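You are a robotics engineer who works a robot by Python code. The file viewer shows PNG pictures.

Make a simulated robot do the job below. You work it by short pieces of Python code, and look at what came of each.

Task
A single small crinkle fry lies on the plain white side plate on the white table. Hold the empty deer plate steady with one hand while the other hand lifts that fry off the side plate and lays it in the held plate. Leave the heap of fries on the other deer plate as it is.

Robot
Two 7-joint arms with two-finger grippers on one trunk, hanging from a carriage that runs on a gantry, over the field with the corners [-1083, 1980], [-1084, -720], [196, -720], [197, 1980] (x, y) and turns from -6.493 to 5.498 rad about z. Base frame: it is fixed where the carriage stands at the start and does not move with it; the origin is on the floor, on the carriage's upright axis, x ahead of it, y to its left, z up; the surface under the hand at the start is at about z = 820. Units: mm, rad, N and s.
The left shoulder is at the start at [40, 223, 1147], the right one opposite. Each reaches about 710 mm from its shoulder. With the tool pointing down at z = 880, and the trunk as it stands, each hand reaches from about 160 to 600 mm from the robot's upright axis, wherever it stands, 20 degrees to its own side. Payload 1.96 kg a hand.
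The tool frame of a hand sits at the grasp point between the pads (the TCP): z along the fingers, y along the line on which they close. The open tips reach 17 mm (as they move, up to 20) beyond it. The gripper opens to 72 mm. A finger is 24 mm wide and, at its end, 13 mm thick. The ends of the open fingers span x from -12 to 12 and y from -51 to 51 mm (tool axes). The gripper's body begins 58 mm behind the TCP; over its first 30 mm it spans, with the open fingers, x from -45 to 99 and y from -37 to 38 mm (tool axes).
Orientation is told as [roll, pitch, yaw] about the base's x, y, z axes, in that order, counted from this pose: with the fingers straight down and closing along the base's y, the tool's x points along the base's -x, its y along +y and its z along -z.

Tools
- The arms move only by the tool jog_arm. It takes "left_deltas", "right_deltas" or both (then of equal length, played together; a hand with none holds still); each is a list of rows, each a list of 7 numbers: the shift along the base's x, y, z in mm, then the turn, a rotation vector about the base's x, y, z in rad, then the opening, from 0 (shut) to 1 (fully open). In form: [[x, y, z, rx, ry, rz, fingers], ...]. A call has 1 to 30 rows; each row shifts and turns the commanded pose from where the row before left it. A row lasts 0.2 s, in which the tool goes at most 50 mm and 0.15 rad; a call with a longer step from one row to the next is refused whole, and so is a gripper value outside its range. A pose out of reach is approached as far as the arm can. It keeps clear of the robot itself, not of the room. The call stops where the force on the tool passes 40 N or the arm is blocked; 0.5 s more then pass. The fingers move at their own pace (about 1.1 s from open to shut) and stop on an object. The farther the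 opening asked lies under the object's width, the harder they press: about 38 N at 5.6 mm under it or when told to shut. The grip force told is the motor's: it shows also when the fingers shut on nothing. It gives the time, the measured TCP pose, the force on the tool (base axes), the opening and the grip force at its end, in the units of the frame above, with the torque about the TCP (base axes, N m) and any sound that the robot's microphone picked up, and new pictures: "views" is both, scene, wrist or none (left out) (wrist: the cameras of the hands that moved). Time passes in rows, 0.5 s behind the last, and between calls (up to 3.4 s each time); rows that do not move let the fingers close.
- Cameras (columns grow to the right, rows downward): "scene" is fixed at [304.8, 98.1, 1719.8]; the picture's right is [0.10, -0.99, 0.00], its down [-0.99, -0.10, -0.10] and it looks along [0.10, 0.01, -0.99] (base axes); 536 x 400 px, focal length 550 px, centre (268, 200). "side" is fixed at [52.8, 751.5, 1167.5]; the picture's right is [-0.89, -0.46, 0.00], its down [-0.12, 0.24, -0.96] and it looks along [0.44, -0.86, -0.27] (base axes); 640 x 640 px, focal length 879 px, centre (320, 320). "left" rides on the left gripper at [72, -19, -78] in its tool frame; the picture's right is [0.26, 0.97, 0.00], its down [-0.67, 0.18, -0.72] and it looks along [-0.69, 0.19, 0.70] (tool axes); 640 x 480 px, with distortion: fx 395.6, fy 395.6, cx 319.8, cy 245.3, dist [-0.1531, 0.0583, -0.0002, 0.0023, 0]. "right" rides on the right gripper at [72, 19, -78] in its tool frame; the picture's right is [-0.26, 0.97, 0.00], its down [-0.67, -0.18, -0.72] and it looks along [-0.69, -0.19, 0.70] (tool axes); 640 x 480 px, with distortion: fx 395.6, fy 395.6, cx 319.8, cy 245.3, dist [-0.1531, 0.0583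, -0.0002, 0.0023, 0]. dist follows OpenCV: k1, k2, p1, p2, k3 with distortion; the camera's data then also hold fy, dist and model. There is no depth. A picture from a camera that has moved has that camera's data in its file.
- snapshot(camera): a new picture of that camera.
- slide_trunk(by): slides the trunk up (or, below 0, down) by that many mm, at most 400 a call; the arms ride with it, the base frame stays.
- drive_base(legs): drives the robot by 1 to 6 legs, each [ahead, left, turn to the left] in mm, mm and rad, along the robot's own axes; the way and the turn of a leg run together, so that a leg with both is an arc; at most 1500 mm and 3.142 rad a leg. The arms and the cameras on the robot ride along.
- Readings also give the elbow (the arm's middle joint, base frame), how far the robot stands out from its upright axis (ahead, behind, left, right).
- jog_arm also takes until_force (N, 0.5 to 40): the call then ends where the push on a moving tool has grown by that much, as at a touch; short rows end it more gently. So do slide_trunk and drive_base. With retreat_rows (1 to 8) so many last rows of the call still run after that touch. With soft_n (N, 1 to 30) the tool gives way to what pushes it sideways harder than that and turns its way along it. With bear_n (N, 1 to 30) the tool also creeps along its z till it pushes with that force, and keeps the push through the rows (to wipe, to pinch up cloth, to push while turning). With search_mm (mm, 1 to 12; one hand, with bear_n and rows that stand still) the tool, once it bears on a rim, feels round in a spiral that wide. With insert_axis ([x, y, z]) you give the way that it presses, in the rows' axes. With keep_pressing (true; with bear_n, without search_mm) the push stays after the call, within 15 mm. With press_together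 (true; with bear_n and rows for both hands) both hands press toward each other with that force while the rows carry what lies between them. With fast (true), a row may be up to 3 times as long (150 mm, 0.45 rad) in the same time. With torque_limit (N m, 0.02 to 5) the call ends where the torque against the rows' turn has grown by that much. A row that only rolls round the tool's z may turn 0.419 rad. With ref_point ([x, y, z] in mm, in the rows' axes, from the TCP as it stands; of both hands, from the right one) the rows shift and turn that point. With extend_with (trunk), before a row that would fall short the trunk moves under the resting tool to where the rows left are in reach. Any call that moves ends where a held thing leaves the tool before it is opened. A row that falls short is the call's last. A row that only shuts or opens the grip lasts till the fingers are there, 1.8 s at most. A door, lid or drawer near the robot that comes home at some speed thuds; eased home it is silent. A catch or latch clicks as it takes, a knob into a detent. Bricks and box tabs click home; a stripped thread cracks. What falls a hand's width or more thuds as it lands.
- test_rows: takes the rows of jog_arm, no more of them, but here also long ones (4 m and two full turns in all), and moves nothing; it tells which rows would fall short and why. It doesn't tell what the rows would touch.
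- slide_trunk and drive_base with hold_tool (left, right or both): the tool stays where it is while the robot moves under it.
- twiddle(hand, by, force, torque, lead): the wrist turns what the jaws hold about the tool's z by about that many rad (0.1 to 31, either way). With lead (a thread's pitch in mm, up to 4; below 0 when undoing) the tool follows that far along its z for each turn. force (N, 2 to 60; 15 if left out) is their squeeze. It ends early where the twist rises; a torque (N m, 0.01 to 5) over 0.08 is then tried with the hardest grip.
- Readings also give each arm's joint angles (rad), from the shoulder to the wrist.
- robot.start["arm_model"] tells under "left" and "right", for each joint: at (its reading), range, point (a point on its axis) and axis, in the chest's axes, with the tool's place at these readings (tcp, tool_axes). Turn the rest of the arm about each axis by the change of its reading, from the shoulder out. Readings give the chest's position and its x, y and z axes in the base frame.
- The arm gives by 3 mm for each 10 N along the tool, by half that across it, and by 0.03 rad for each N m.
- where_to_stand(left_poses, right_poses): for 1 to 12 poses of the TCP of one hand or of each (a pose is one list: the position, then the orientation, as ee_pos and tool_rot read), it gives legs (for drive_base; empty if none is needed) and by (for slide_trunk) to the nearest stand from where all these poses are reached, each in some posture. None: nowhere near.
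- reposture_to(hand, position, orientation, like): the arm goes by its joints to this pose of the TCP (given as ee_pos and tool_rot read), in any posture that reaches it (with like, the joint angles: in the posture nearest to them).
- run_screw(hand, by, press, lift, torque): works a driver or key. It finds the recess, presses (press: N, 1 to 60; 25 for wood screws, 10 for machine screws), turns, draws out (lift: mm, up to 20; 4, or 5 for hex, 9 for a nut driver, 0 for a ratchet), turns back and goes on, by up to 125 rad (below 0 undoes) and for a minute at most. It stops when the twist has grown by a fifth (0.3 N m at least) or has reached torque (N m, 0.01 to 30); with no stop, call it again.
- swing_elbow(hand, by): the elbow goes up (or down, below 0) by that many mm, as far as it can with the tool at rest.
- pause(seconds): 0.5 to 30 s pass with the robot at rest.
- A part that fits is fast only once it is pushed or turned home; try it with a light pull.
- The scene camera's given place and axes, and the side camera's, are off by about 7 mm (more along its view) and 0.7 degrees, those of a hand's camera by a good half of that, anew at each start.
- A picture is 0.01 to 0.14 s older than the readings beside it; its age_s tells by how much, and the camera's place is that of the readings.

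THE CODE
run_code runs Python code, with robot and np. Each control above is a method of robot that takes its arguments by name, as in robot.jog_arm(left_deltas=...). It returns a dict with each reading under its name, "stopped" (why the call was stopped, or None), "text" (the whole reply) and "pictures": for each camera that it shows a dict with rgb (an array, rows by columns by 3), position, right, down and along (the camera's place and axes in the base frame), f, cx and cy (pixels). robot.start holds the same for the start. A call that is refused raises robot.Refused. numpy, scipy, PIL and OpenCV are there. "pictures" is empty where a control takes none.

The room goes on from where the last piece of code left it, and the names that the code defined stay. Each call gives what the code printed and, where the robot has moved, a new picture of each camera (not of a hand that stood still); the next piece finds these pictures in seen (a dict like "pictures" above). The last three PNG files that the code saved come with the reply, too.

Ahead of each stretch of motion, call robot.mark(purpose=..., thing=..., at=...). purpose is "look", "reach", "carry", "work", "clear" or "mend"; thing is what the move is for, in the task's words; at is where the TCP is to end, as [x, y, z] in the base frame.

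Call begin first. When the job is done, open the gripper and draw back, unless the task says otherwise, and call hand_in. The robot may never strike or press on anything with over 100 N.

Request:
begin()

```text
The code runs in /workdir/runs/start0.
time: 0.0
left_ee_pos: [385.1, 271.9, 1106.0]
left_tool_rot: [0.001, 0.0, -0.001]
left_contact_force: [0.0, 0.4, -0.3]
left_moment: [0.03, -0.01, -0.02]
left_opening: 72.0
left_grip_force: 0.1
left_joint angles: [2.868, 0.026, -0.152, 1.817, -0.033, -1.049, -0.126]
left_elbow: [136.7, 235.0, 1390.9]
right_ee_pos: [368.3, -23.1, 1113.7]
right_tool_rot: [-0.002, 0.0, 0.0]
right_contact_force: [-0.3, 0.4, 0.7]
right_moment: [-0.01, -0.01, 0.0]
right_opening: 72.1
right_grip_force: 0.0
right_joint angles: [2.665, -0.072, 0.82, 1.576, 0.675, -1.086, 0.162]
right_elbow: [174.9, -183.2, 1368.3]
trunk travel left (down, up): [-470.0, 370.0]
robot x, y, heading: [0.7, 1.0, 0.001]
stands out: [430.0, 94.0, 323.0, 283.0]
chest position: [0.5, 1.0, 1147.6]
chest axes: [[1.0, 0.0, 0.0], [0.0, 1.0, 0.0], [0.0, 0.0, 1.0]]
at 0 s; pictures: scene, right, left, side
```

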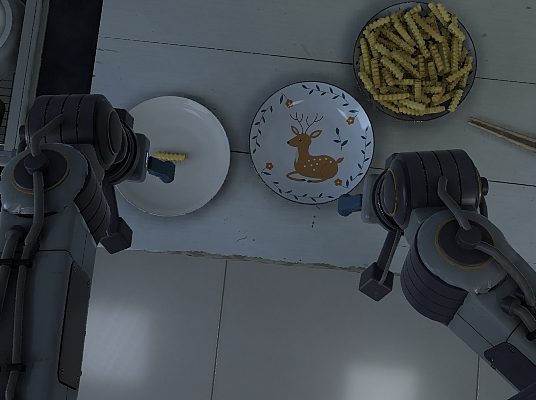

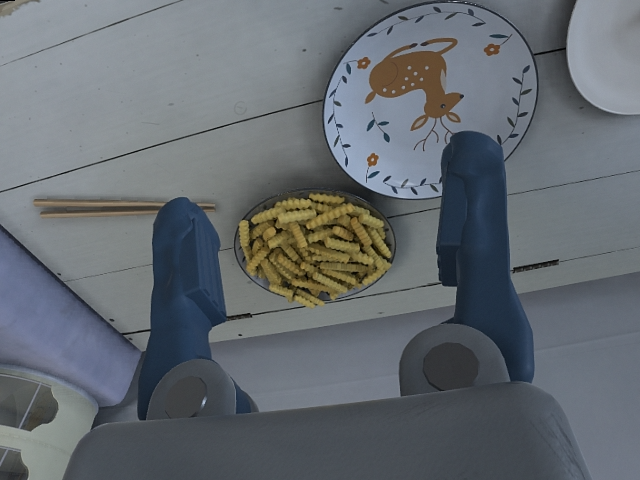

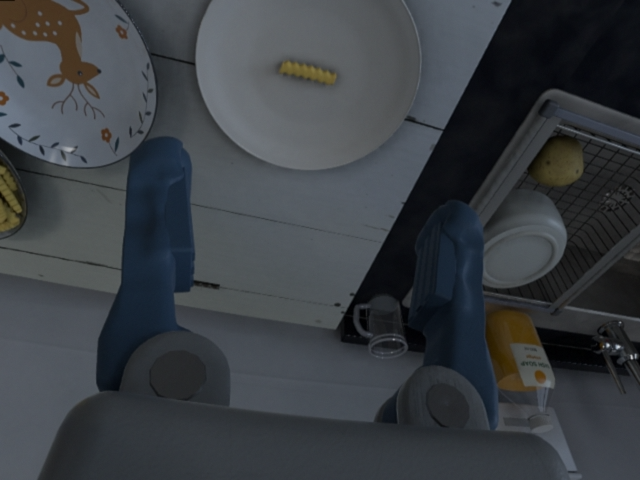

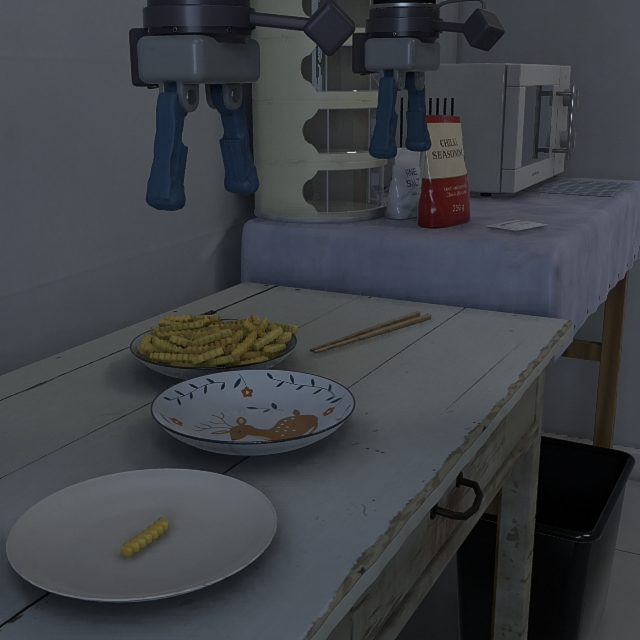

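```python
import cv2, json
from PIL import Image
S=robot.start
print(S.keys())
for k,p in S['pictures'].items():
    print(k,{a:(b if a!='rgb' else b.shape) for a,b in p.items()})
print(json.dumps(S['arm_model'],default=str))
def up(p,box,s,name,gain=1.6):
    a=p['rgb'][box[1]:box[3],box[0]:box[2]]
    a=cv2.resize(a,None,fx=s,fy=s,interpolation=cv2.INTER_CUBIC)
    Image.fromarray(np.clip(a*gain,0,255).astype(np.uint8)).save(name)
P=S['pictures']
up(P['scene'],(100,0,500,280),3,'a.png')
up(P['side'],(0,290,400,640),3,'b.png')
```

```text
dict_keys(['stopped', 'text', 'time', 'left_ee_pos', 'left_tool_rot', 'left_contact_force', 'left_moment', 'left_opening', 'left_grip_force', 'left_joint angles', 'left_elbow', 'right_ee_pos', 'right_tool_rot', 'right_contact_force', 'right_moment', 'right_opening', 'right_grip_force', 'right_joint angles', 'right_elbow', 'trunk travel left (down, up)', 'robot x, y, heading', 'stands out', 'chest position', 'chest axes', 'pictures', 'arm_model'])
scene {'position': array([ 304.8,   98.1, 1719.8]), 'right': array([ 0.0999, -0.995 ,  0.    ]), 'down': array([-0.99  , -0.0994, -0.1   ]), 'along': array([ 0.0995,  0.01  , -0.995 ]), 'f': 549.5, 'cx': 268.0, 'cy': 200.0, 'age_s': 0.039, 'rgb': (400, 536, 3)}
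right {'position': array([ 294. ,   -4. , 1191.5]), 'right': array([0.2617, 0.9651, 0.0012]), 'down': array([ 0.6739, -0.1836,  0.7156]), 'along': array([ 0.6909, -0.1865, -0.6985]), 'f': 395.6, 'cx': 319.8, 'cy': 245.3, 'fy': 395.6, 'dist': array([-0.1531,  0.0583, -0.0002,  0.0023,  0.    ]), 'model': 'radial', 'age_s': 0.044, 'rgb': (480, 640, 3)}
left {'position': array([ 313. ,  251.7, 1184.8]), 'right': array([-2.616e-01,  9.652e-01, -2.000e-04]), 'down': array([0.6735, 0.1827, 0.7162]), 'along': array([ 0.6913,  0.1873, -0.6979]), 'f': 395.6, 'cx': 319.8, 'cy': 245.3, 'fy': 395.6, 'dist': array([-0.1531,  0.0583, -0.0002,  0.0023,  0.    ]), 'model': 'radial', 'age_s': 0.039, 'rgb': (480, 640, 3)}
side {'position': array([  52.8,  751.5, 1167.5]), 'right': array([-0.89 , -0.456,  0.   ]), 'down': array([-0.1225,  0.2392, -0.9632]), 'along': array([ 0.4392, -0.8573, -0.2688]), 'f': 879.2, 'cx': 320.0, 'cy': 320.0, 'age_s': 0.052, 'rgb': (640, 640, 3)}
{"left": {"at": [2.86705, 0.02601, -0.15219, 1.81706, -0.03299, -1.04894, -0.12497], "range": [[-1.15192, 2.96706], [-0.40143, 2.56563], [-2.56563, 2.56563], [0.03491, 2.51327], [-1.46608, 1.46608], [-2.00713, 2.00713], [-3.00197, 3.00197]], "point": [[40.0, 157.9, 0.0], [40.0, 222.7, 0.0], [61.2, 224.7, 75.2], [137.0, 233.6, 243.2], [325.3, 264.0, 165.7], [385.0, 271.5, 131.1], [385.0, 271.5, 76.1]], "axis": [[0.0, -1.0, 0.0], [-0.9626, 0.0, 0.2711], [-0.271, -0.0259, -0.9622], [-0.1528, 0.9881, 0.0164], [0.4945, 0.0621, 0.8669], [0.1246, -0.9922, 0.0], [0.0, 0.0, 1.0]], "slides": [false, false, false, false, false, false, false], "tcp": [385.0, 271.5, -41.9], "tool_axes": [[-1.0, 0.0001, 0.0], [0.0001, 1.0, 0.0], [0.0, 0.0, -1.0]]}, "right": {"at": [2.66564, -0.07121, 0.81978, 1.57638, 0.67544, -1.08472, 0.16197], "range":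 [[-1.15192, 2.96706], [-0.40143, 2.56563], [-2.56563, 2.56563], [0.03491, 2.51327], [-1.46608, 1.46608], [-2.00713, 2.00713], [-3.00197, 3.00197]], "point": [[40.0, -157.9, 0.0], [40.0, -222.7, 0.0], [75.7, -217.1, 69.3], [175.3, -183.9, 221.1], [306.4, -33.1, 171.4], [367.0, -23.2, 139.0], [367.0, -23.2, 84.0]], "axis": [[0.0, -1.0, 0.0], [0.8888, 0.0, -0.4582], [0.4571, 0.0712, 0.8866], [-0.672, 0.6806, 0.2918], [-0.4603, -0.0753, -0.8845], [0.1618, -0.9868, -0.0002], [0.0007, 0.0003, -1.0]], "slides": [false, false, false, false, false, false, false], "tcp": [367.1, -23.1, -34.0], "tool_axes": [[-1.0, -0.0005, -0.0007], [-0.0005, 1.0, 0.0003], [0.0007, 0.0003, -1.0]]}}
at 0 s; pictures: a.png, b.png
```

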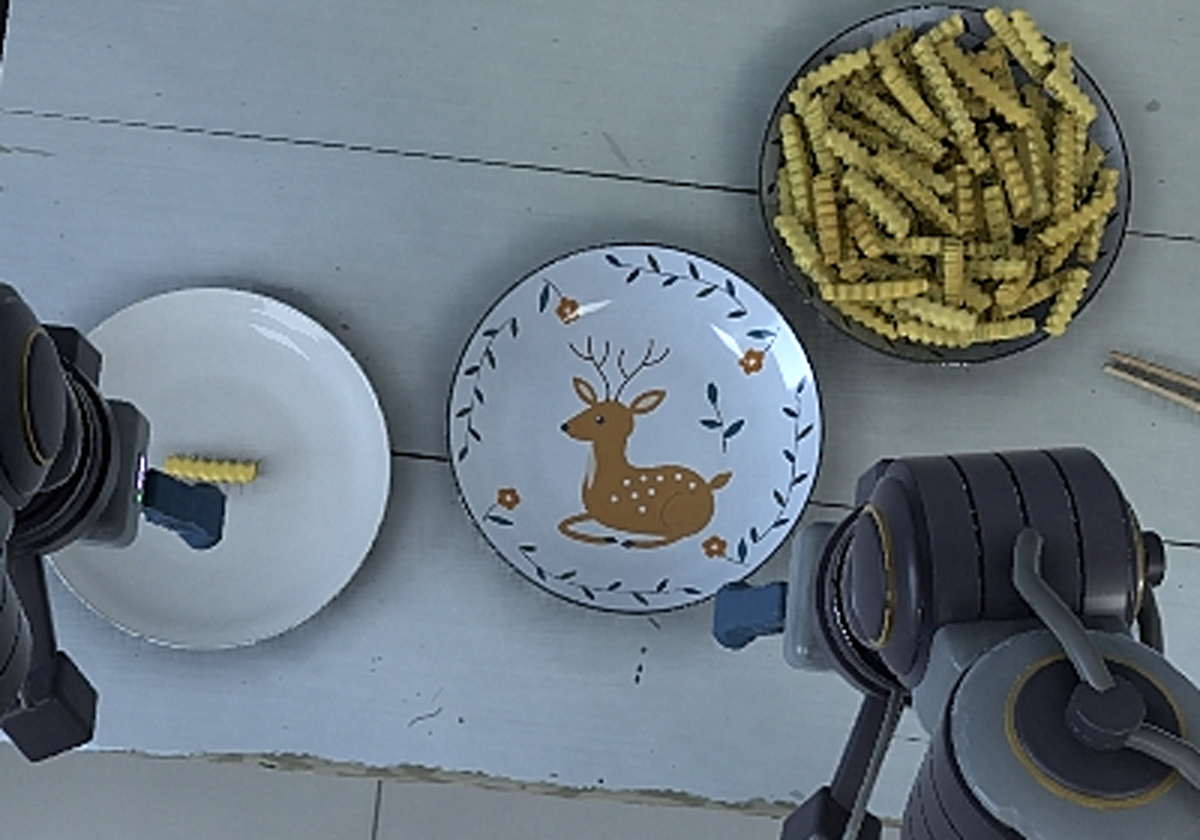

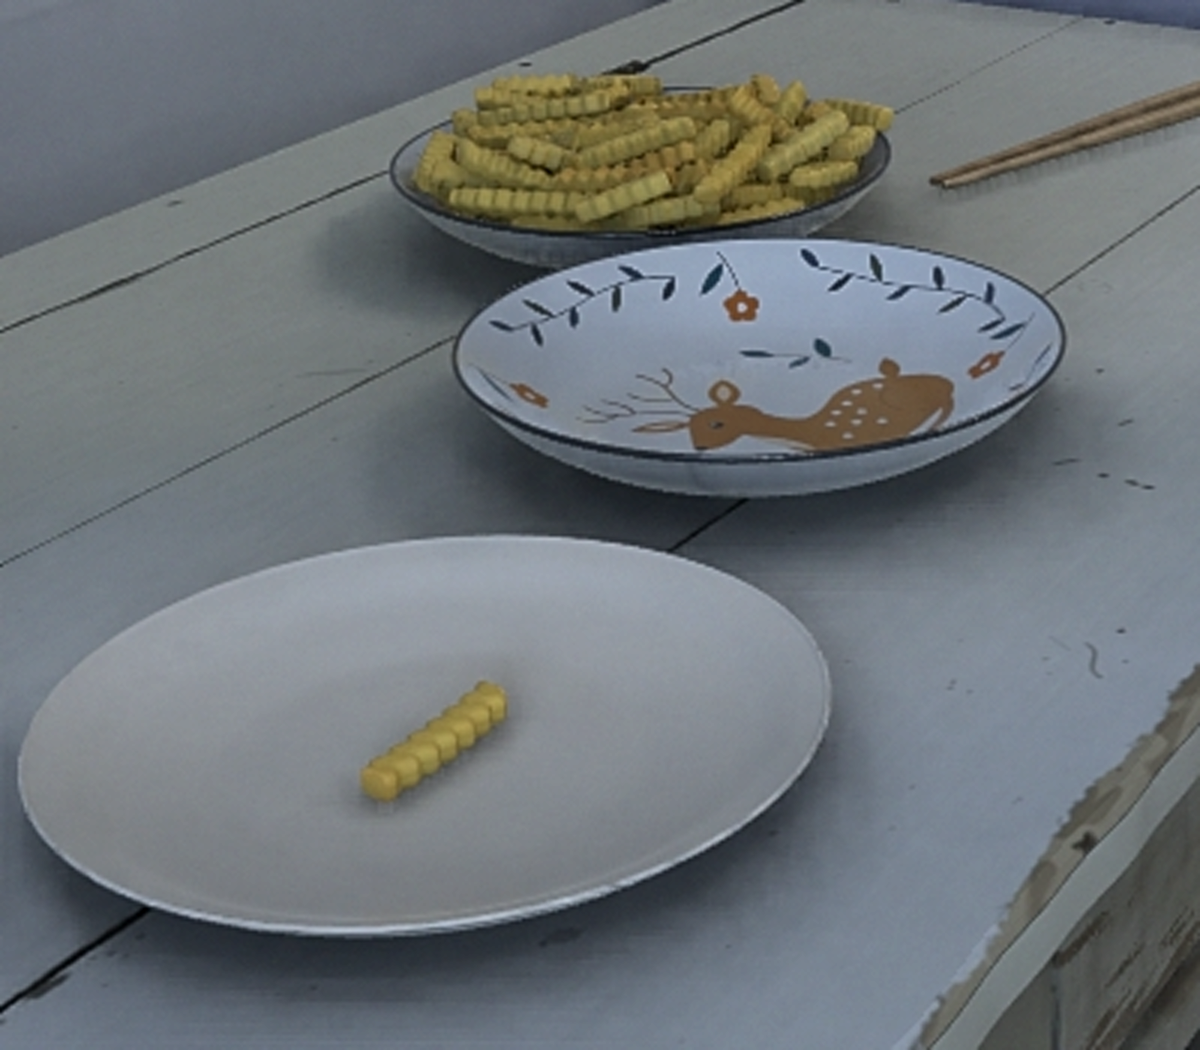

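```python
from scipy.optimize import least_squares
from scipy.spatial.transform import Rotation as Rot
def ray(p,u,v):
    if 'dist' in p:
        K=np.array([[p['f'],0,p['cx']],[0,p['fy'],p['cy']],[0,0,1]])
        x,y=cv2.undistortPoints(np.array([[[u,v]]],float),K,np.array(p['dist'],float))[0,0]
    else: x,y=(u-p['cx'])/p['f'],(v-p['cy'])/p['f']
    d=x*p['right']+y*p['down']+p['along']; return np.array(p['position'],float),d/np.linalg.norm(d)
def atz(p,u,v,z):
    o,d=ray(p,u,v); return o+d*(z-o[2])/d[2]
def proj(p,X):
    X=np.atleast_2d(X)-p['position']
    x=X@p['right']/(X@p['along']); y=X@p['down']/(X@p['along'])
    if 'dist' in p:
        k1,k2,p1,p2,k3=p['dist']; r2=x*x+y*y; c=1+k1*r2+k2*r2**2+k3*r2**3
        x,y=x*c+2*p1*x*y+p2*(r2+2*x*x), y*c+p1*(r2+2*y*y)+2*p2*x*y
    return np.c_[p['cx']+p['f']*x,p['cy']+p['f']*y]
def tri(obs):
    A=np.zeros((3,3));b=np.zeros(3);R=[ray(*o) for o in obs]
    for o,d in R:
        M=np.eye(3)-np.outer(d,d);A+=M;b+=M@o
    X=np.linalg.solve(A,b)
    return X.round(1),[round(float(np.linalg.norm(np.cross(X-o,d))),1) for o,d in R]
up(P['left'],(0,0,440,240),3,'a.png',2)
up(P['right'],(300,0,640,240),3,'b.png')
```

```text
at 0 s; pictures: a.png, b.png
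```

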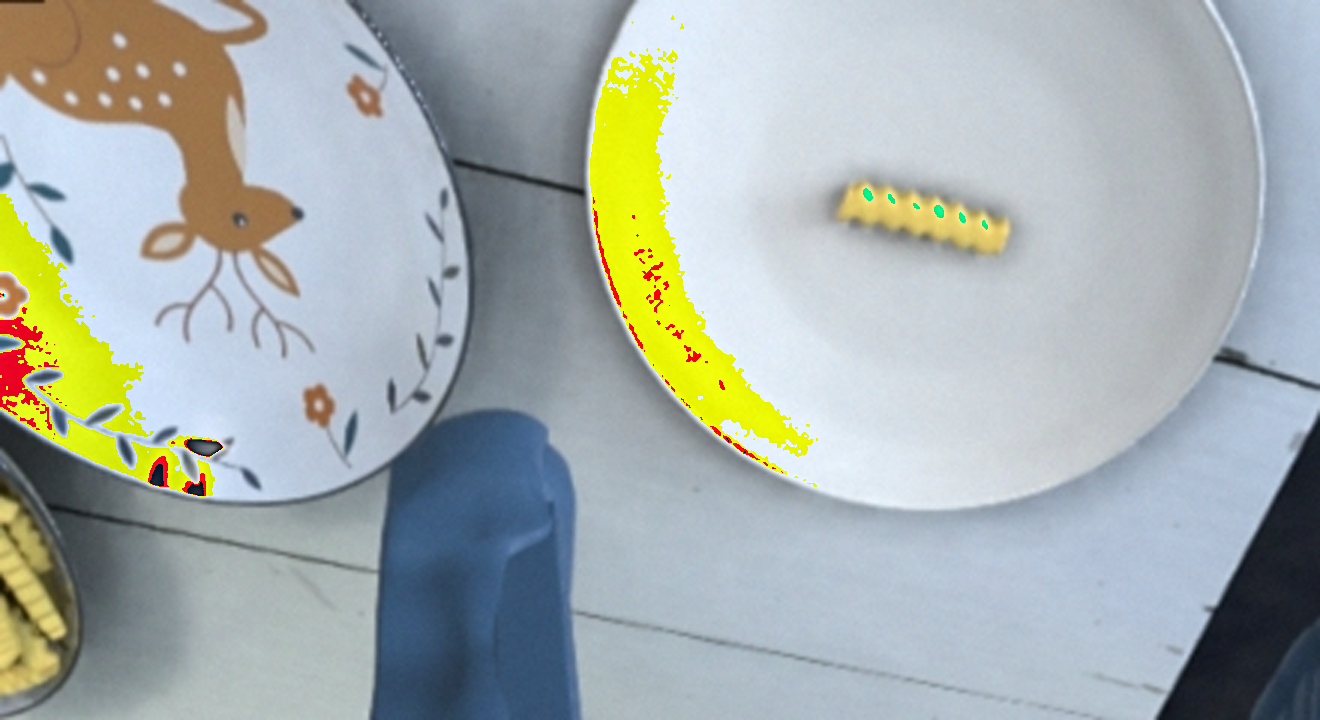

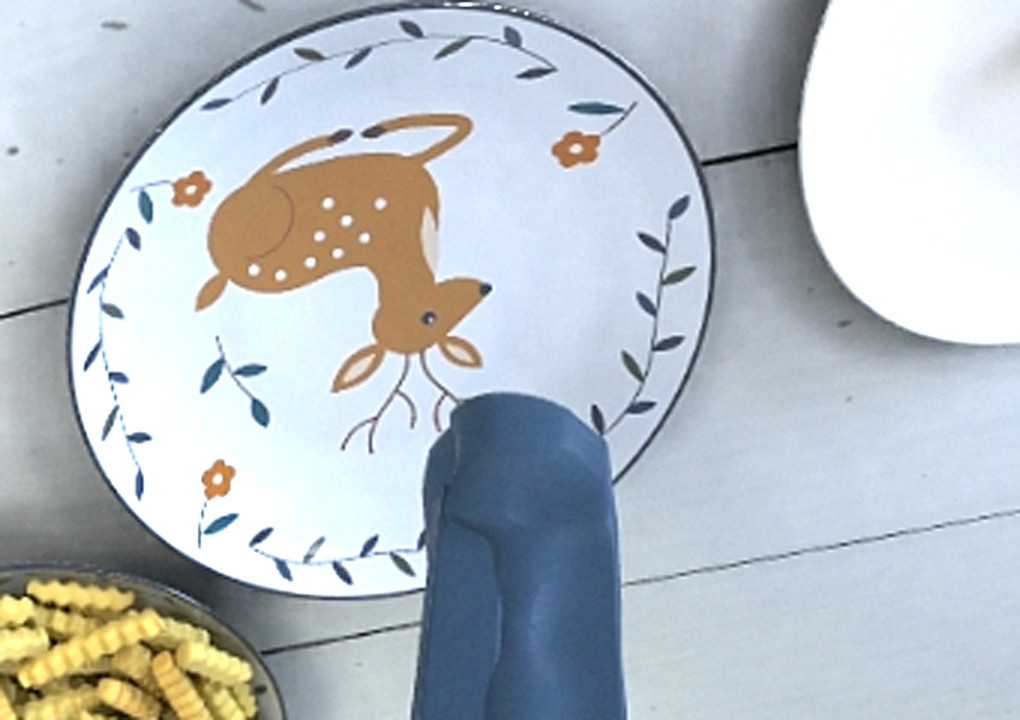

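```python
def up(p,box,s,name,gain=1.6):
    a=p['rgb'][box[1]:box[3],box[0]:box[2]]
    a=cv2.resize(a,None,fx=s,fy=s,interpolation=cv2.INTER_CUBIC)
    Image.fromarray(np.clip(a.astype(float)*gain,0,255).astype(np.uint8)).save(name)
def c(x,y,o=(0,0),s=3): return (o[0]+(x+.5)/s-.5,o[1]+(y+.5)/s-.5)
OF={'scene':(100,0),'side':(0,290),'left':(0,0),'right':(300,0)}
feat={
'eye':{'scene':(600,420),'side':(717,425),'left':(240,220),'right':(429,319)},
'nose':{'scene':(564,428),'left':(298,214),'right':(485,290)},
'fl_near_left':{'scene':(508,498),'left':(365,97),'right':(576,149)},
'fl_far_left':{'scene':(567,310),'side':(530,394),'left':(319,405)},
'fl_far_right':{'scene':(752,362),'side':(741,306),'left':(4,294),'right':(218,479)},
'fl_near_right':{'scene':(714,547),'side':(986,365),'right':(191,189)},
'fry_c':{'scene':(211,469),'side':(436,740),'left':(924,218)},
'fry_r':{'scene':(257,472),'side':(493,697),'left':(843,199)},
'fry_l':{'scene':(165,466),'side':(378,783),'left':(1007,237)},
}
for n,f in feat.items():
    print(n,tri([(P[k],*c(*v,OF[k])) for k,v in f.items()]))
rim={'scene':[(447,430),(632,243),(824,430),(640,612),(500,298),(503,558),(770,302)],
'side':[(455,358),(1065,340),(760,239),(740,459),(560,430),(950,424),(560,271),(950,262)],
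'left':[(471,290),(260,503),(400,69),(444,150),(100,465),(380,470)],
'right':[(69,340),(714,250),(460,4),(350,597),(160,130),(620,62),(130,495),(660,425)]}
rimw={'scene':[(391,460),(215,288),(210,649),(335,335),(340,592),(100,325),(90,607)],
'side':[(20,770),(830,700),(490,535),(360,934),(150,906),(650,880),(200,591),(700,567)],
'left':[(587,170),(1265,180),(940,510),(700,420),(1150,437),(1220,20),(625,15)],
'right':[(800,160),(990,345),(850,290),(825,10)]}
def fitc(rim,x0,keys=None):
    def res(x):
        r=[]
        for k,pts in rim.items():
            if keys and k not in keys: continue
            for q in pts:
                X=atz(P[k],*c(*q,OF[k]),x[2]); r.append(np.linalg.norm(X[:2]-x[:2])-x[3])
        return r
    s=least_squares(res,x0); return s.x.round(1),np.round(s.fun,1)
for keys in (None,['left','right'],['scene','side'],['left','right','side']):
    print(keys,fitc(rim,[480,40,850,100],keys)); print(fitc(rimw,[450,260,840,100],keys))
```

```text
eye (array([497.8,  66.3, 826.8]), [1.7, 2.9, 3.5, 2.6])
nose (array([492.3,  85.8, 827.4]), [1.5, 2.7, 2.9])
fl_near_left (array([448.5, 112.4, 835.6]), [1.6, 2.3, 3.2])
fl_far_left (array([556.4,  89.3, 835.2]), [0.1, 2.9, 3.0])
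fl_far_right (array([536.7, -12.8, 835.7]), [1.7, 2.4, 3.3, 2.4])
fl_near_right (array([431.3,  -1.9, 835.3]), [2.5, 1.9, 1.6])
fry_c (array([450. , 275.6, 827.2]), [0.9, 2.5, 2.7])
fry_r (array([450.8, 250.5, 826.8]), [1.0, 2.3, 2.6])
fry_l (array([448.6, 300.9, 828.6]), [1.3, 2.9, 3.2])
None (array([490.8,  48.7, 852.6, 100.3]), array([-1.6,  1.2,  2.4, -1.4, -0.3, -2.1,  1.4, -2.6,  3.6, -0.6,  1.9,
       -4.4,  0. , -2.5, -1.6, -0.1,  4.7, -2.3, -1.1,  4. ,  3.4, -0.8,
        1.8,  2.4, -2.8,  0.8,  2.2, -5.6,  0.1]))
(array([448.6, 277.3, 837.5, 100. ]), array([ 2.1,  0.3, -1.7,  2.4,  0.9, -1.9, -4. , -3. ,  2.7,  0.4,  0.6,
       -0.5,  3.4, -1.3,  0.9, -0.3, -0. ,  4.4,  1.7,  5.1, -1.9, -0.6,
       -2.3, -3.7, -3.8, -0.2]))
['left', 'right'] (array([489.1,  50.3, 856.7,  99.8]), array([ 0.1,  3.7, -2. , -0.8,  2.6,  2.9,  0.9, -1.1,  1.7, -3.5,  1.9,
        0.5, -4.2, -2.8]))
(array([448.6, 278.2, 840.3,  99.7]), array([ 0.3, -1.1,  2.5,  0.9,  3.1, -2.2,  0.4,  0.2, -4.5, -2.5,  2.8]))
['scene', 'side'] (array([491. ,  46.1, 851.5, 100.2]), array([ 1.1,  1.6,  0.1, -1.5,  1.9, -0.3,  0. , -1.1,  2.9,  0.4,  1.9,
       -3.6, -0.7, -0.9, -1.6]))
(array([449.4, 274.2, 835.6, 100.2]), array([-1.3,  0.1, -1.7, -0. , -1.5,  0.1, -1.7, -1.3,  1.6,  1.2,  0.5,
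        0.2,  2.5,  0.5,  0.7]))
['left', 'right', 'side'] (array([489.8,  49.7, 853.2, 100.1]), array([-2.2,  3.4, -0.7,  2.1, -4. ,  0. , -2.4, -1.9, -0.6,  5.3, -3.2,
       -1.9,  4.9,  3.5,  0.1,  0.6,  1.5, -1.8,  0.9,  1.1, -4.2, -0.5]))
(array([447.4, 278.2, 838.3, 100.2]), array([-3.1,  1.9, -0. ,  0.1, -0.8,  2.7, -1.4,  0.3,  0.4, -1.7,  4.5,
        2.6,  4.3, -3.7, -0.5, -1.1, -2.9, -2.4,  0.6]))
at 0 s; pictures: none, as the robot has not moved
```

```python
up(P['side'],(140,355,370,470),6,'a.png',1.8)
up(P['side'],(110,0,520,230),3,'b.png',2.2)
up(P['scene'],(240,72,384,216),8,'c.png',1.6)
for q in [(758,190),(1132,190),(945,4),(945,365)]: print(atz(P['scene'],*c(*q,OF['scene']),852).round())
print(atz(P['scene'],469,121,822))
```

```text
[628.  -7. 852.]
[ 649. -209.  852.]
[ 743. -101.  852.]
[ 542. -115.  852.]
[ 559.66030346 -212.87941593  822.        ]
at 0 s; pictures: a.png, b.png, c.png
```

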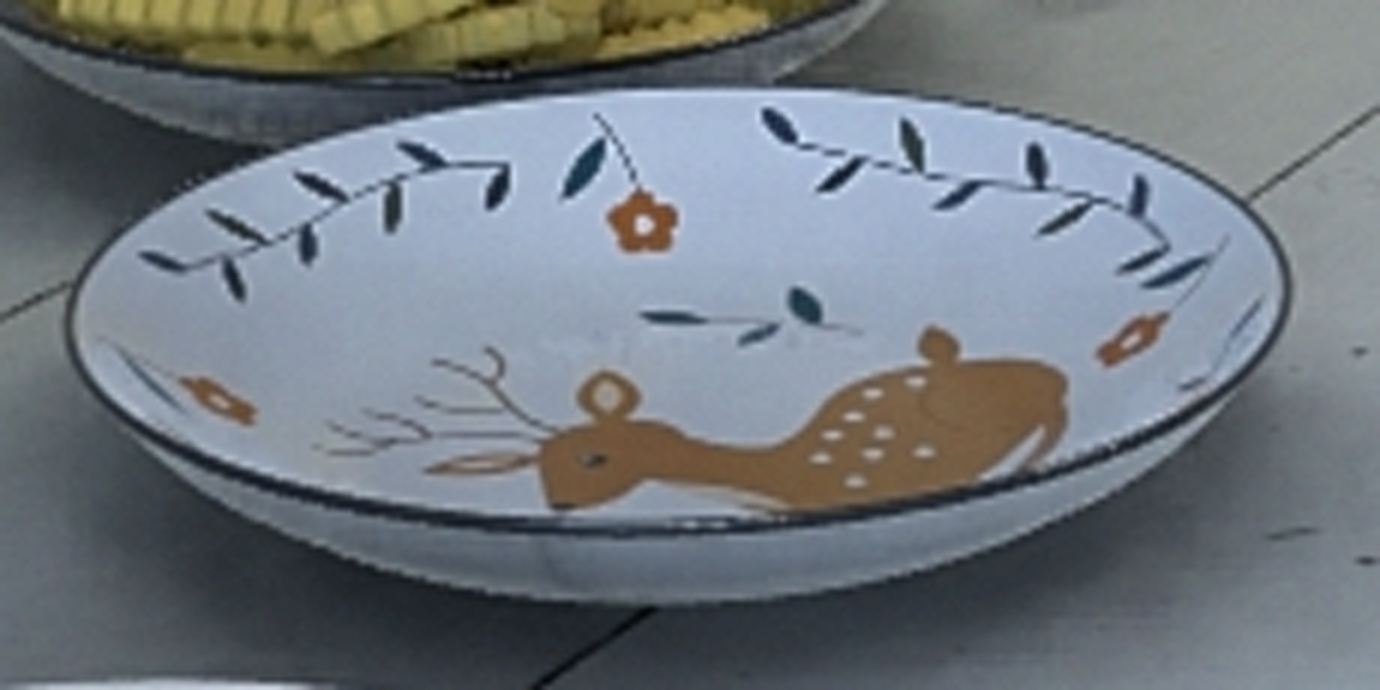

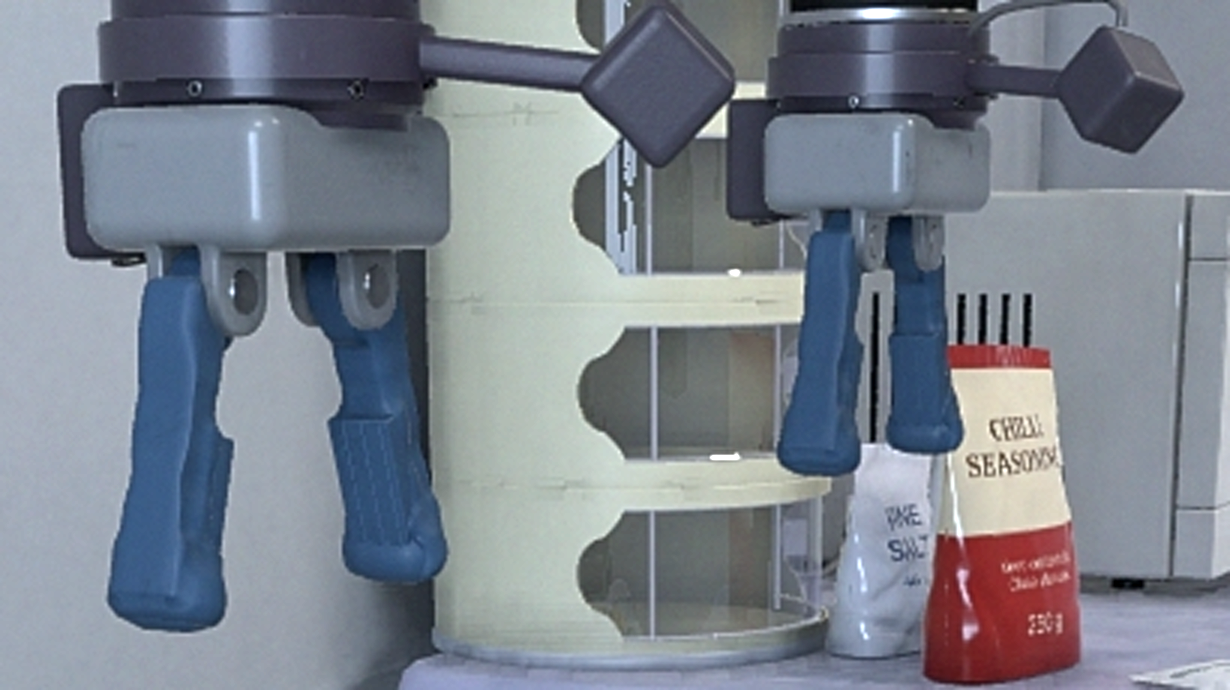

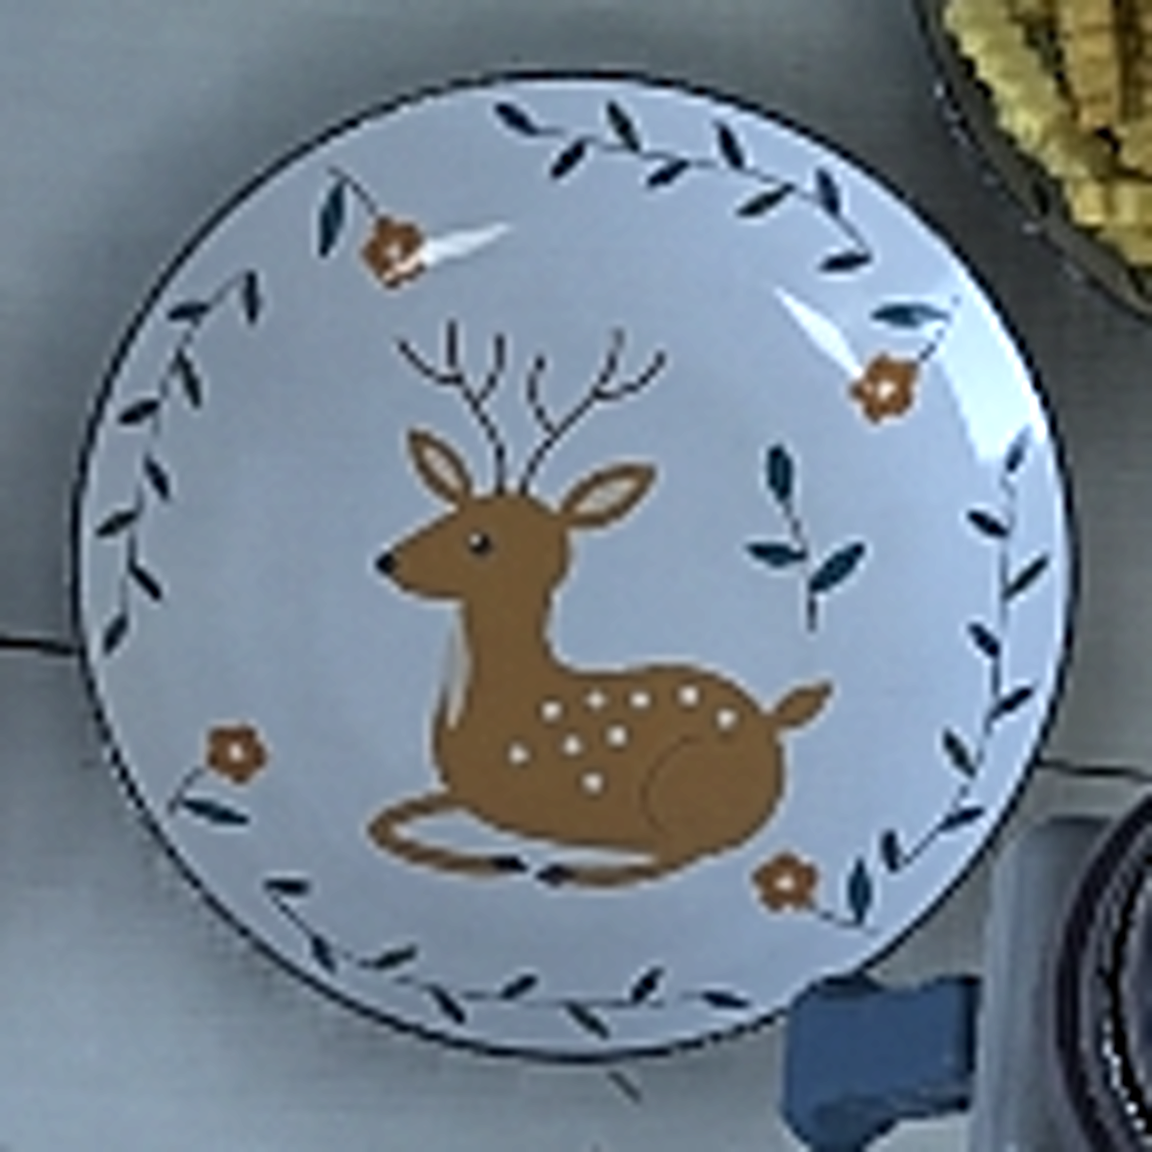

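```python
obs={n:{k:c(*v,OF[k]) for k,v in f.items()} for n,f in feat.items()}
O2={'scene':((240,72),8),'side':((140,355),6),'right':((300,0),3),'left':((0,0),3)}
def add(name,**L):
    for k,l in L.items():
        for i,q in enumerate(l):
            if q: obs.setdefault(f'{name}{i}',{})[k]=c(*q,*O2[k])
add('rl',scene=[(1017,455),(987,522),(1030,574),(984,639),(1014,701),(957,750),(963,818),(890,850)],
 side=[(779,125),(838,177),(911,142),(957,196),(1037,163),(1063,219),(1140,195),(1140,262)],
 right=[(139,484),(139,438),(110,423),(117,377),(93,357),(112,310),(98,279),(133,238)])
add('far',scene=[(515,118),(568,160),(622,124),(667,173),(731,146),(762,204),(827,191),(842,263)],
 side=[(162,262),(235,280),(232,224),(308,245),(319,185),(393,208),(421,155),(498,188)],
 right=[None,None,(404,564),(369,545),(343,573),(314,549),(283,569),(262,537)],
 left=[(252,479),None,(189,462),(163,436),(126,451),(104,415),(59,420),(44,377)])
add('dot',scene=[(551,710),(597,699),(640,699),(689,694),(727,718),(518,753),(572,744),(617,735),(592,781)],
 side=[(821,458),(832,435),(853,416),(874,393),(915,381),(856,481),(873,454),(883,432),(923,451)],
 right=[(364,238),(338,253),(310,262),(280,275),(254,270),(380,203),(346,220),(319,236),(328,203)],
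 left=[(165,100),(136,103),(105,100),(72,98),(39,77),(180,69),(143,70),(113,74),(120,40)])
for i,(a,b) in enumerate(zip([(642,652),(640,668),(637,679)],[(1104,475),(1133,482),(1147,487)])):
    obs[f'tab{i}']={'scene':c(*a,OF['scene']),'side':c(*b,OF['side'])}
def corr(p,x):
    q=dict(p);R=Rot.from_rotvec(x[3:6]).as_matrix()
    q['position']=p['position']+x[:3]
    for a in('right','down','along'): q[a]=R@p[a]
    return q
names=list(obs);cams=['scene','side','left','right']
X0=np.array([tri([(P[k],*v) for k,v in obs[n].items()])[0] for n in names])
def res(x):
    C={k:corr(P[k],x[6*i:6*i+6]) for i,k in enumerate(cams)}
    X=x[32:].reshape(-1,3);r=[]
    for n,Xi in zip(names,X):
        for k,v in obs[n].items(): r+=list((proj(C[k],Xi)[0]-v)/(1.5 if 'fry' in n else .4))
    for rr,cc in((rim,x[24:28]),(rimw,x[28:32])):
        for k,pts in rr.items():
            for q in pts:
                Y=atz(C[k],*c(*q,OF[k]),cc[2]); r.append((np.linalg.norm(Y[:2]-cc[:2])-cc[3])/1.0)
    for i,k in enumerate(cams):
        s=1 if i<2 else .55
        r+=list(x[6*i:6*i+3]/(4*s))+list(x[6*i+3:6*i+6]/(.007*s))
    return np.array(r)
s=least_squares(res,np.r_[np.zeros(24),490,48,852,100,449,277,837,100,X0.ravel()],loss='soft_l1',x_scale='jac')
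x=s.x;print(np.sqrt(np.mean(s.fun**2)));print(x[:24].reshape(4,6).round(4));print(x[24:32].round(1))
CC={k:x[6*i:6*i+6].copy() for i,k in enumerate(cams)}
X=x[32:].reshape(-1,3)
for r_,n,Xi in sorted((np.linalg.norm(Xi[:2]-x[24:26]),n,tuple(Xi.round(1))) for n,Xi in zip(names,X)): print(round(r_,1),n,[float(a) for a in Xi])
```

```text
0.5899525292446868
[[-1.1647e+00 -2.0320e-01  2.7980e+00  2.4000e-03  2.4000e-03  3.1000e-03]
 [ 2.7767e+00 -1.5448e+00 -6.9930e-01 -9.0000e-04  9.0000e-04  9.0000e-04]
 [-1.0618e+00  9.2500e-02 -1.0087e+00 -1.5000e-03  8.4000e-03  1.4000e-03]
 [ 6.2880e-01  4.1200e-01  4.4050e-01 -5.0000e-04 -4.0000e-04 -2.4000e-03]]
[489.2  50.  853.6  99.9 446.4 277.6 838.8  99.6]
19.0 eye [496.3, 67.6, 827.3]
24.7 dot1 [466.3, 40.8, 827.5]
25.8 dot0 [463.4, 49.6, 827.2]
28.4 dot2 [467.4, 31.7, 827.4]
33.1 dot7 [459.3, 35.7, 827.5]
33.4 dot6 [456.2, 44.7, 827.4]
34.6 dot3 [469.2, 21.8, 827.5]
36.3 dot5 [453.4, 55.6, 827.3]
36.7 nose [490.3, 86.6, 827.4]
41.2 dot8 [449.3, 39.8, 827.5]
43.3 dot4 [465.3, 13.8, 827.7]
76.5 fl_near_left [446.2, 113.2, 836.2]
76.5 fl_far_left [553.3, 91.8, 836.2]
76.7 fl_far_right [535.3, -11.3, 836.0]
77.0 fl_near_right [431.1, -0.5, 836.3]
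85.7 far3 [574.0, 37.4, 841.9]
85.8 far1 [574.6, 58.0, 841.9]
85.9 far7 [559.0, -0.1, 842.9]
86.0 rl3 [484.0, -35.9, 842.0]
86.2 rl1 [507.9, -34.2, 842.4]
86.2 rl7 [439.2, -20.3, 842.4]
86.7 far5 [569.6, 17.6, 842.9]
86.8 rl5 [460.4, -31.9, 842.9]
91.8 far2 [581.0, 48.3, 847.9]
92.1 rl2 [496.6, -41.8, 848.4]
93.0 rl4 [470.9, -41.2, 849.0]
93.0 far4 [579.1, 26.1, 848.3]
93.4 rl0 [521.6, -37.6, 849.0]
93.6 far0 [580.6, 70.2, 848.2]
93.7 rl6 [446.0, -33.2, 849.5]
93.8 far6 [571.5, 5.0, 848.5]
118.6 tab0 [371.9, 32.0, 820.6]
128.3 tab1 [362.2, 31.9, 820.1]
133.7 tab2 [356.6, 33.2, 820.0]
206.7 fry_r [447.5, 252.5, 828.8]
231.3 fry_c [446.8, 277.4, 829.0]
256.5 fry_l [445.1, 302.6, 830.5]
at 0 s; pictures: none, as the robot has not moved
```

```python
R0=np.diag([-1.,1,-1])
def Rof(rpy): return Rot.from_euler('xyz',rpy).as_matrix()@R0
PC=np.array([489.2,50.0])
def rimpose(az,slope=np.radians(41),back=3,r=100.3,z=852.4,pc=None):
    pc=PC if pc is None else pc
    e=np.array([np.cos(az),np.sin(az),0]);Z=np.array([0,0,1.])
    tz=-e*np.cos(slope)-Z*np.sin(slope); ty=-e*np.sin(slope)+Z*np.cos(slope)
    return np.r_[pc,z]+e*r-tz*back, np.c_[np.cross(ty,tz),ty,tz]
def ease(n): t=np.linspace(0,1,n+1); return .5-.5*np.cos(np.pi*t)
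def path(p0,Ra,p1,Rb,n,g0,g1,ctrl=()):
    from math import comb
    pts=np.array([p0,*ctrl,p1],float);m=len(pts)-1;s=ease(n)
    B=sum(comb(m,i)*((1-s)**(m-i)*s**i)[:,None]*pts[i] for i in range(m+1))
    rv=Rot.from_matrix(Rb@Ra.T).as_rotvec()
    return [[*map(float,B[i+1]-B[i]),*map(float,rv*(s[i+1]-s[i])),float(g0+(g1-g0)*min(1,(i+1)/n*1.5))] for i in range(n)]
st=S
RL=Rof([0,0,-np.pi/2+0.048])
for az in(-110,-120,-135,-150):
    p,R=rimpose(np.radians(az),back=55)
    rows=path(st['right_ee_pos'],Rof(st['right_tool_rot']),p,R,16,1,20/72)+[[*(R[:,2]*26),0,0,0,.28]]*2
    print(az,p.round(),robot.test_rows(right_deltas=rows)['text'])
rows=path(st['left_ee_pos'],Rof(st['left_tool_rot']),[446.6,277.5,905],RL,18,1,.45)
rows+=[[0,0,-30,0,0,0,.45]]*2+[[0,0,35,0,0,0,.1]]*2+[[8.6,-44,0,0,0,0,.1]]*5+[[0,0,-33,0,0,0,.1]]*2
print(robot.test_rows(left_deltas=rows))
```

```text
-110 [441. -83. 888.] every row is in reach
-120 [418. -73. 888.] every row is in reach
-135 [389. -50. 888.] every row is in reach
-150 [366. -21. 888.] every row is in reach
{'stopped': None, 'text': 'every row is in reach', 'every row is in reach': '', 'pictures': {}}
at 0 s; pictures: scene, side
```

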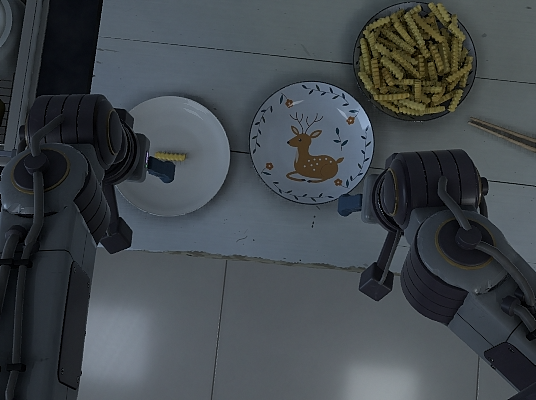

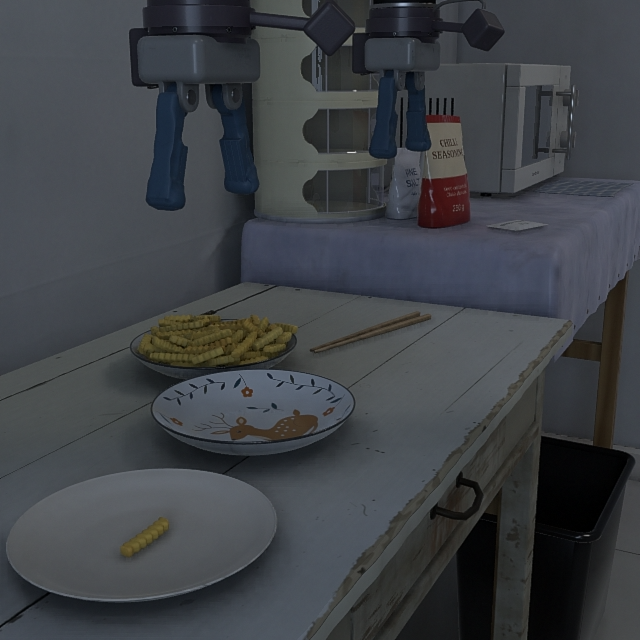

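```python
AZ=np.radians(-120)
pg,RR=rimpose(AZ); pp,_=rimpose(AZ,back=42)
robot.mark(purpose='reach',thing='empty deer plate',at=[float(a) for a in pg])
rows=path(st['right_ee_pos'],Rof(st['right_tool_rot']),pp,RR,15,1,21/72,ctrl=[pp-RR[:,2]*55])
print(np.linalg.norm(np.array(rows)[:,:3],axis=1).max())
st=robot.jog_arm(right_deltas=rows,views='both');print(st['text'],pp,pg)
```

```text
30.297414413802457
time: 3.5
left_ee_pos: [385.1, 271.9, 1105.9]
left_tool_rot: [0.001, 0.0, -0.001]
left_contact_force: [0.2, -0.2, -0.4]
left_moment: [0.0, 0.0, 0.02]
left_opening: 72.0
left_grip_force: 0.0
left_joint angles: [2.868, 0.026, -0.152, 1.817, -0.033, -1.049, -0.126]
left_elbow: [136.7, 235.0, 1390.9]
right_ee_pos: [421.2, -65.1, 879.9]
right_tool_rot: [0.857, 0.0, -0.524]
right_contact_force: [-0.6, 0.0, 0.1]
right_moment: [0.01, 0.02, -0.02]
right_opening: 21.4
right_grip_force: 0.0
right_joint angles: [1.826, 0.585, 0.661, 1.904, -0.07, 0.14, 0.089]
right_elbow: [264.8, -351.8, 1182.8]
right joints allow a turn about the tool's z of: [3.142, -3.665]
trunk travel left (down, up): [-470.0, 370.0]
robot x, y, heading: [0.7, 1.0, 0.001]
stands out: [448.0, 94.0, 323.0, 425.0]
chest position: [0.5, 1.0, 1147.6]
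chest axes: [[1.0, 0.0, 0.0], [0.0, 1.0, 0.0], [0.0, 0.0, 1.0]] [423.20109882 -64.3134501  879.95447922] [437.91793563 -38.82314101 854.36817709]
at 3 s; pictures: scene, right, side
```

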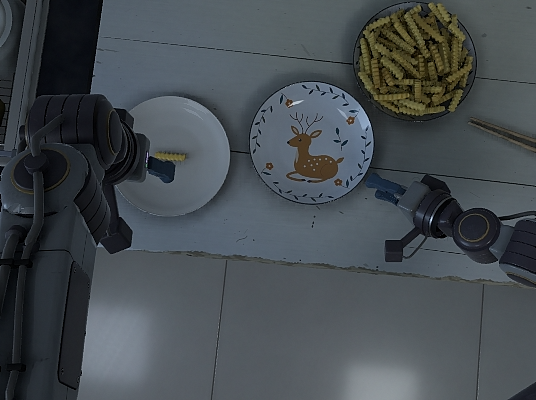

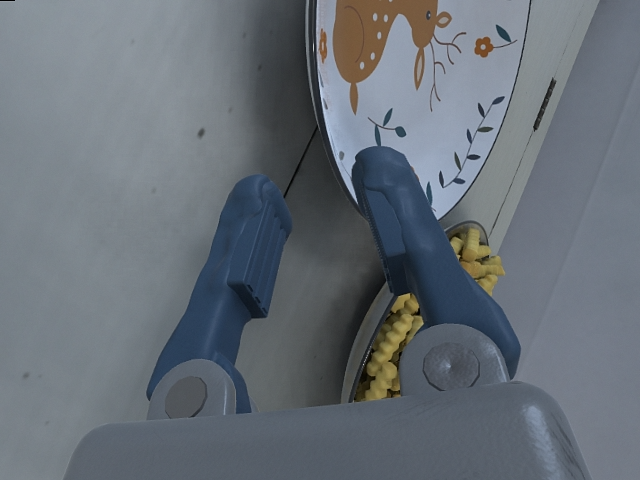

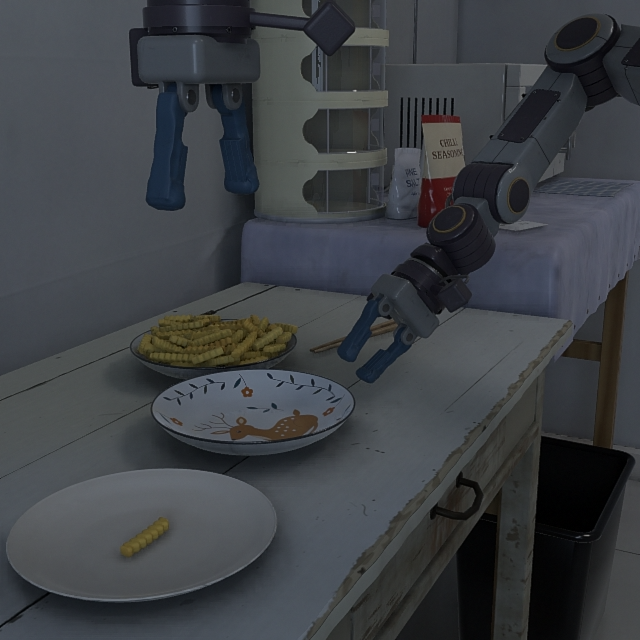

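```python
Q1=dict(seen)
def corr_hand(p,k):
    p0=P[k];A0=np.c_[p0['right'],p0['down'],p0['along']];A=np.c_[p['right'],p['down'],p['along']]
    M=A@A0.T;return corr(p,np.r_[M@CC[k][:3],M@CC[k][3:]])
def overlay(p,sets,box,s,name,gain=1.5):
    a=cv2.resize(p['rgb'][box[1]:box[3],box[0]:box[2]],None,fx=s,fy=s,interpolation=cv2.INTER_CUBIC)
    a=np.clip(a.astype(float)*gain,0,255).astype(np.uint8)
    for X,col in sets:
        for u,v in proj(p,X): cv2.circle(a,(int(round((u-box[0]+.5)*s-.5)),int(round((v-box[1]+.5)*s-.5))),2,col,-1)
    Image.fromarray(a).save(name)
th=np.radians(np.arange(0,360,4));circ=np.c_[PC[0]+99.9*np.cos(th),PC[1]+99.9*np.sin(th),np.full(len(th),853.6)]
tp=np.array(st['right_ee_pos']);Rr=Rof(st['right_tool_rot'])
axis=np.array([tp+Rr[:,2]*t+Rr[:,1]*y for t in(-20,-10,0,10,20) for y in(-10.7,0,10.7)]+[tp+Rr[:,2]*t for t in (30,40,50,60)])
sets=[(circ,(255,0,0)),(X,(0,255,0)),(axis,(255,255,0)),(rimpose(AZ,back=0)[0],(255,0,255))]
overlay(corr_hand(Q1['right'],'right'),sets,(190,0,550,330),3,'a.png')
overlay(corr(Q1['side'],CC['side']),sets,(260,290,440,450),6,'b.png',2)
```

```text
at 3 s; pictures: a.png, b.png
```

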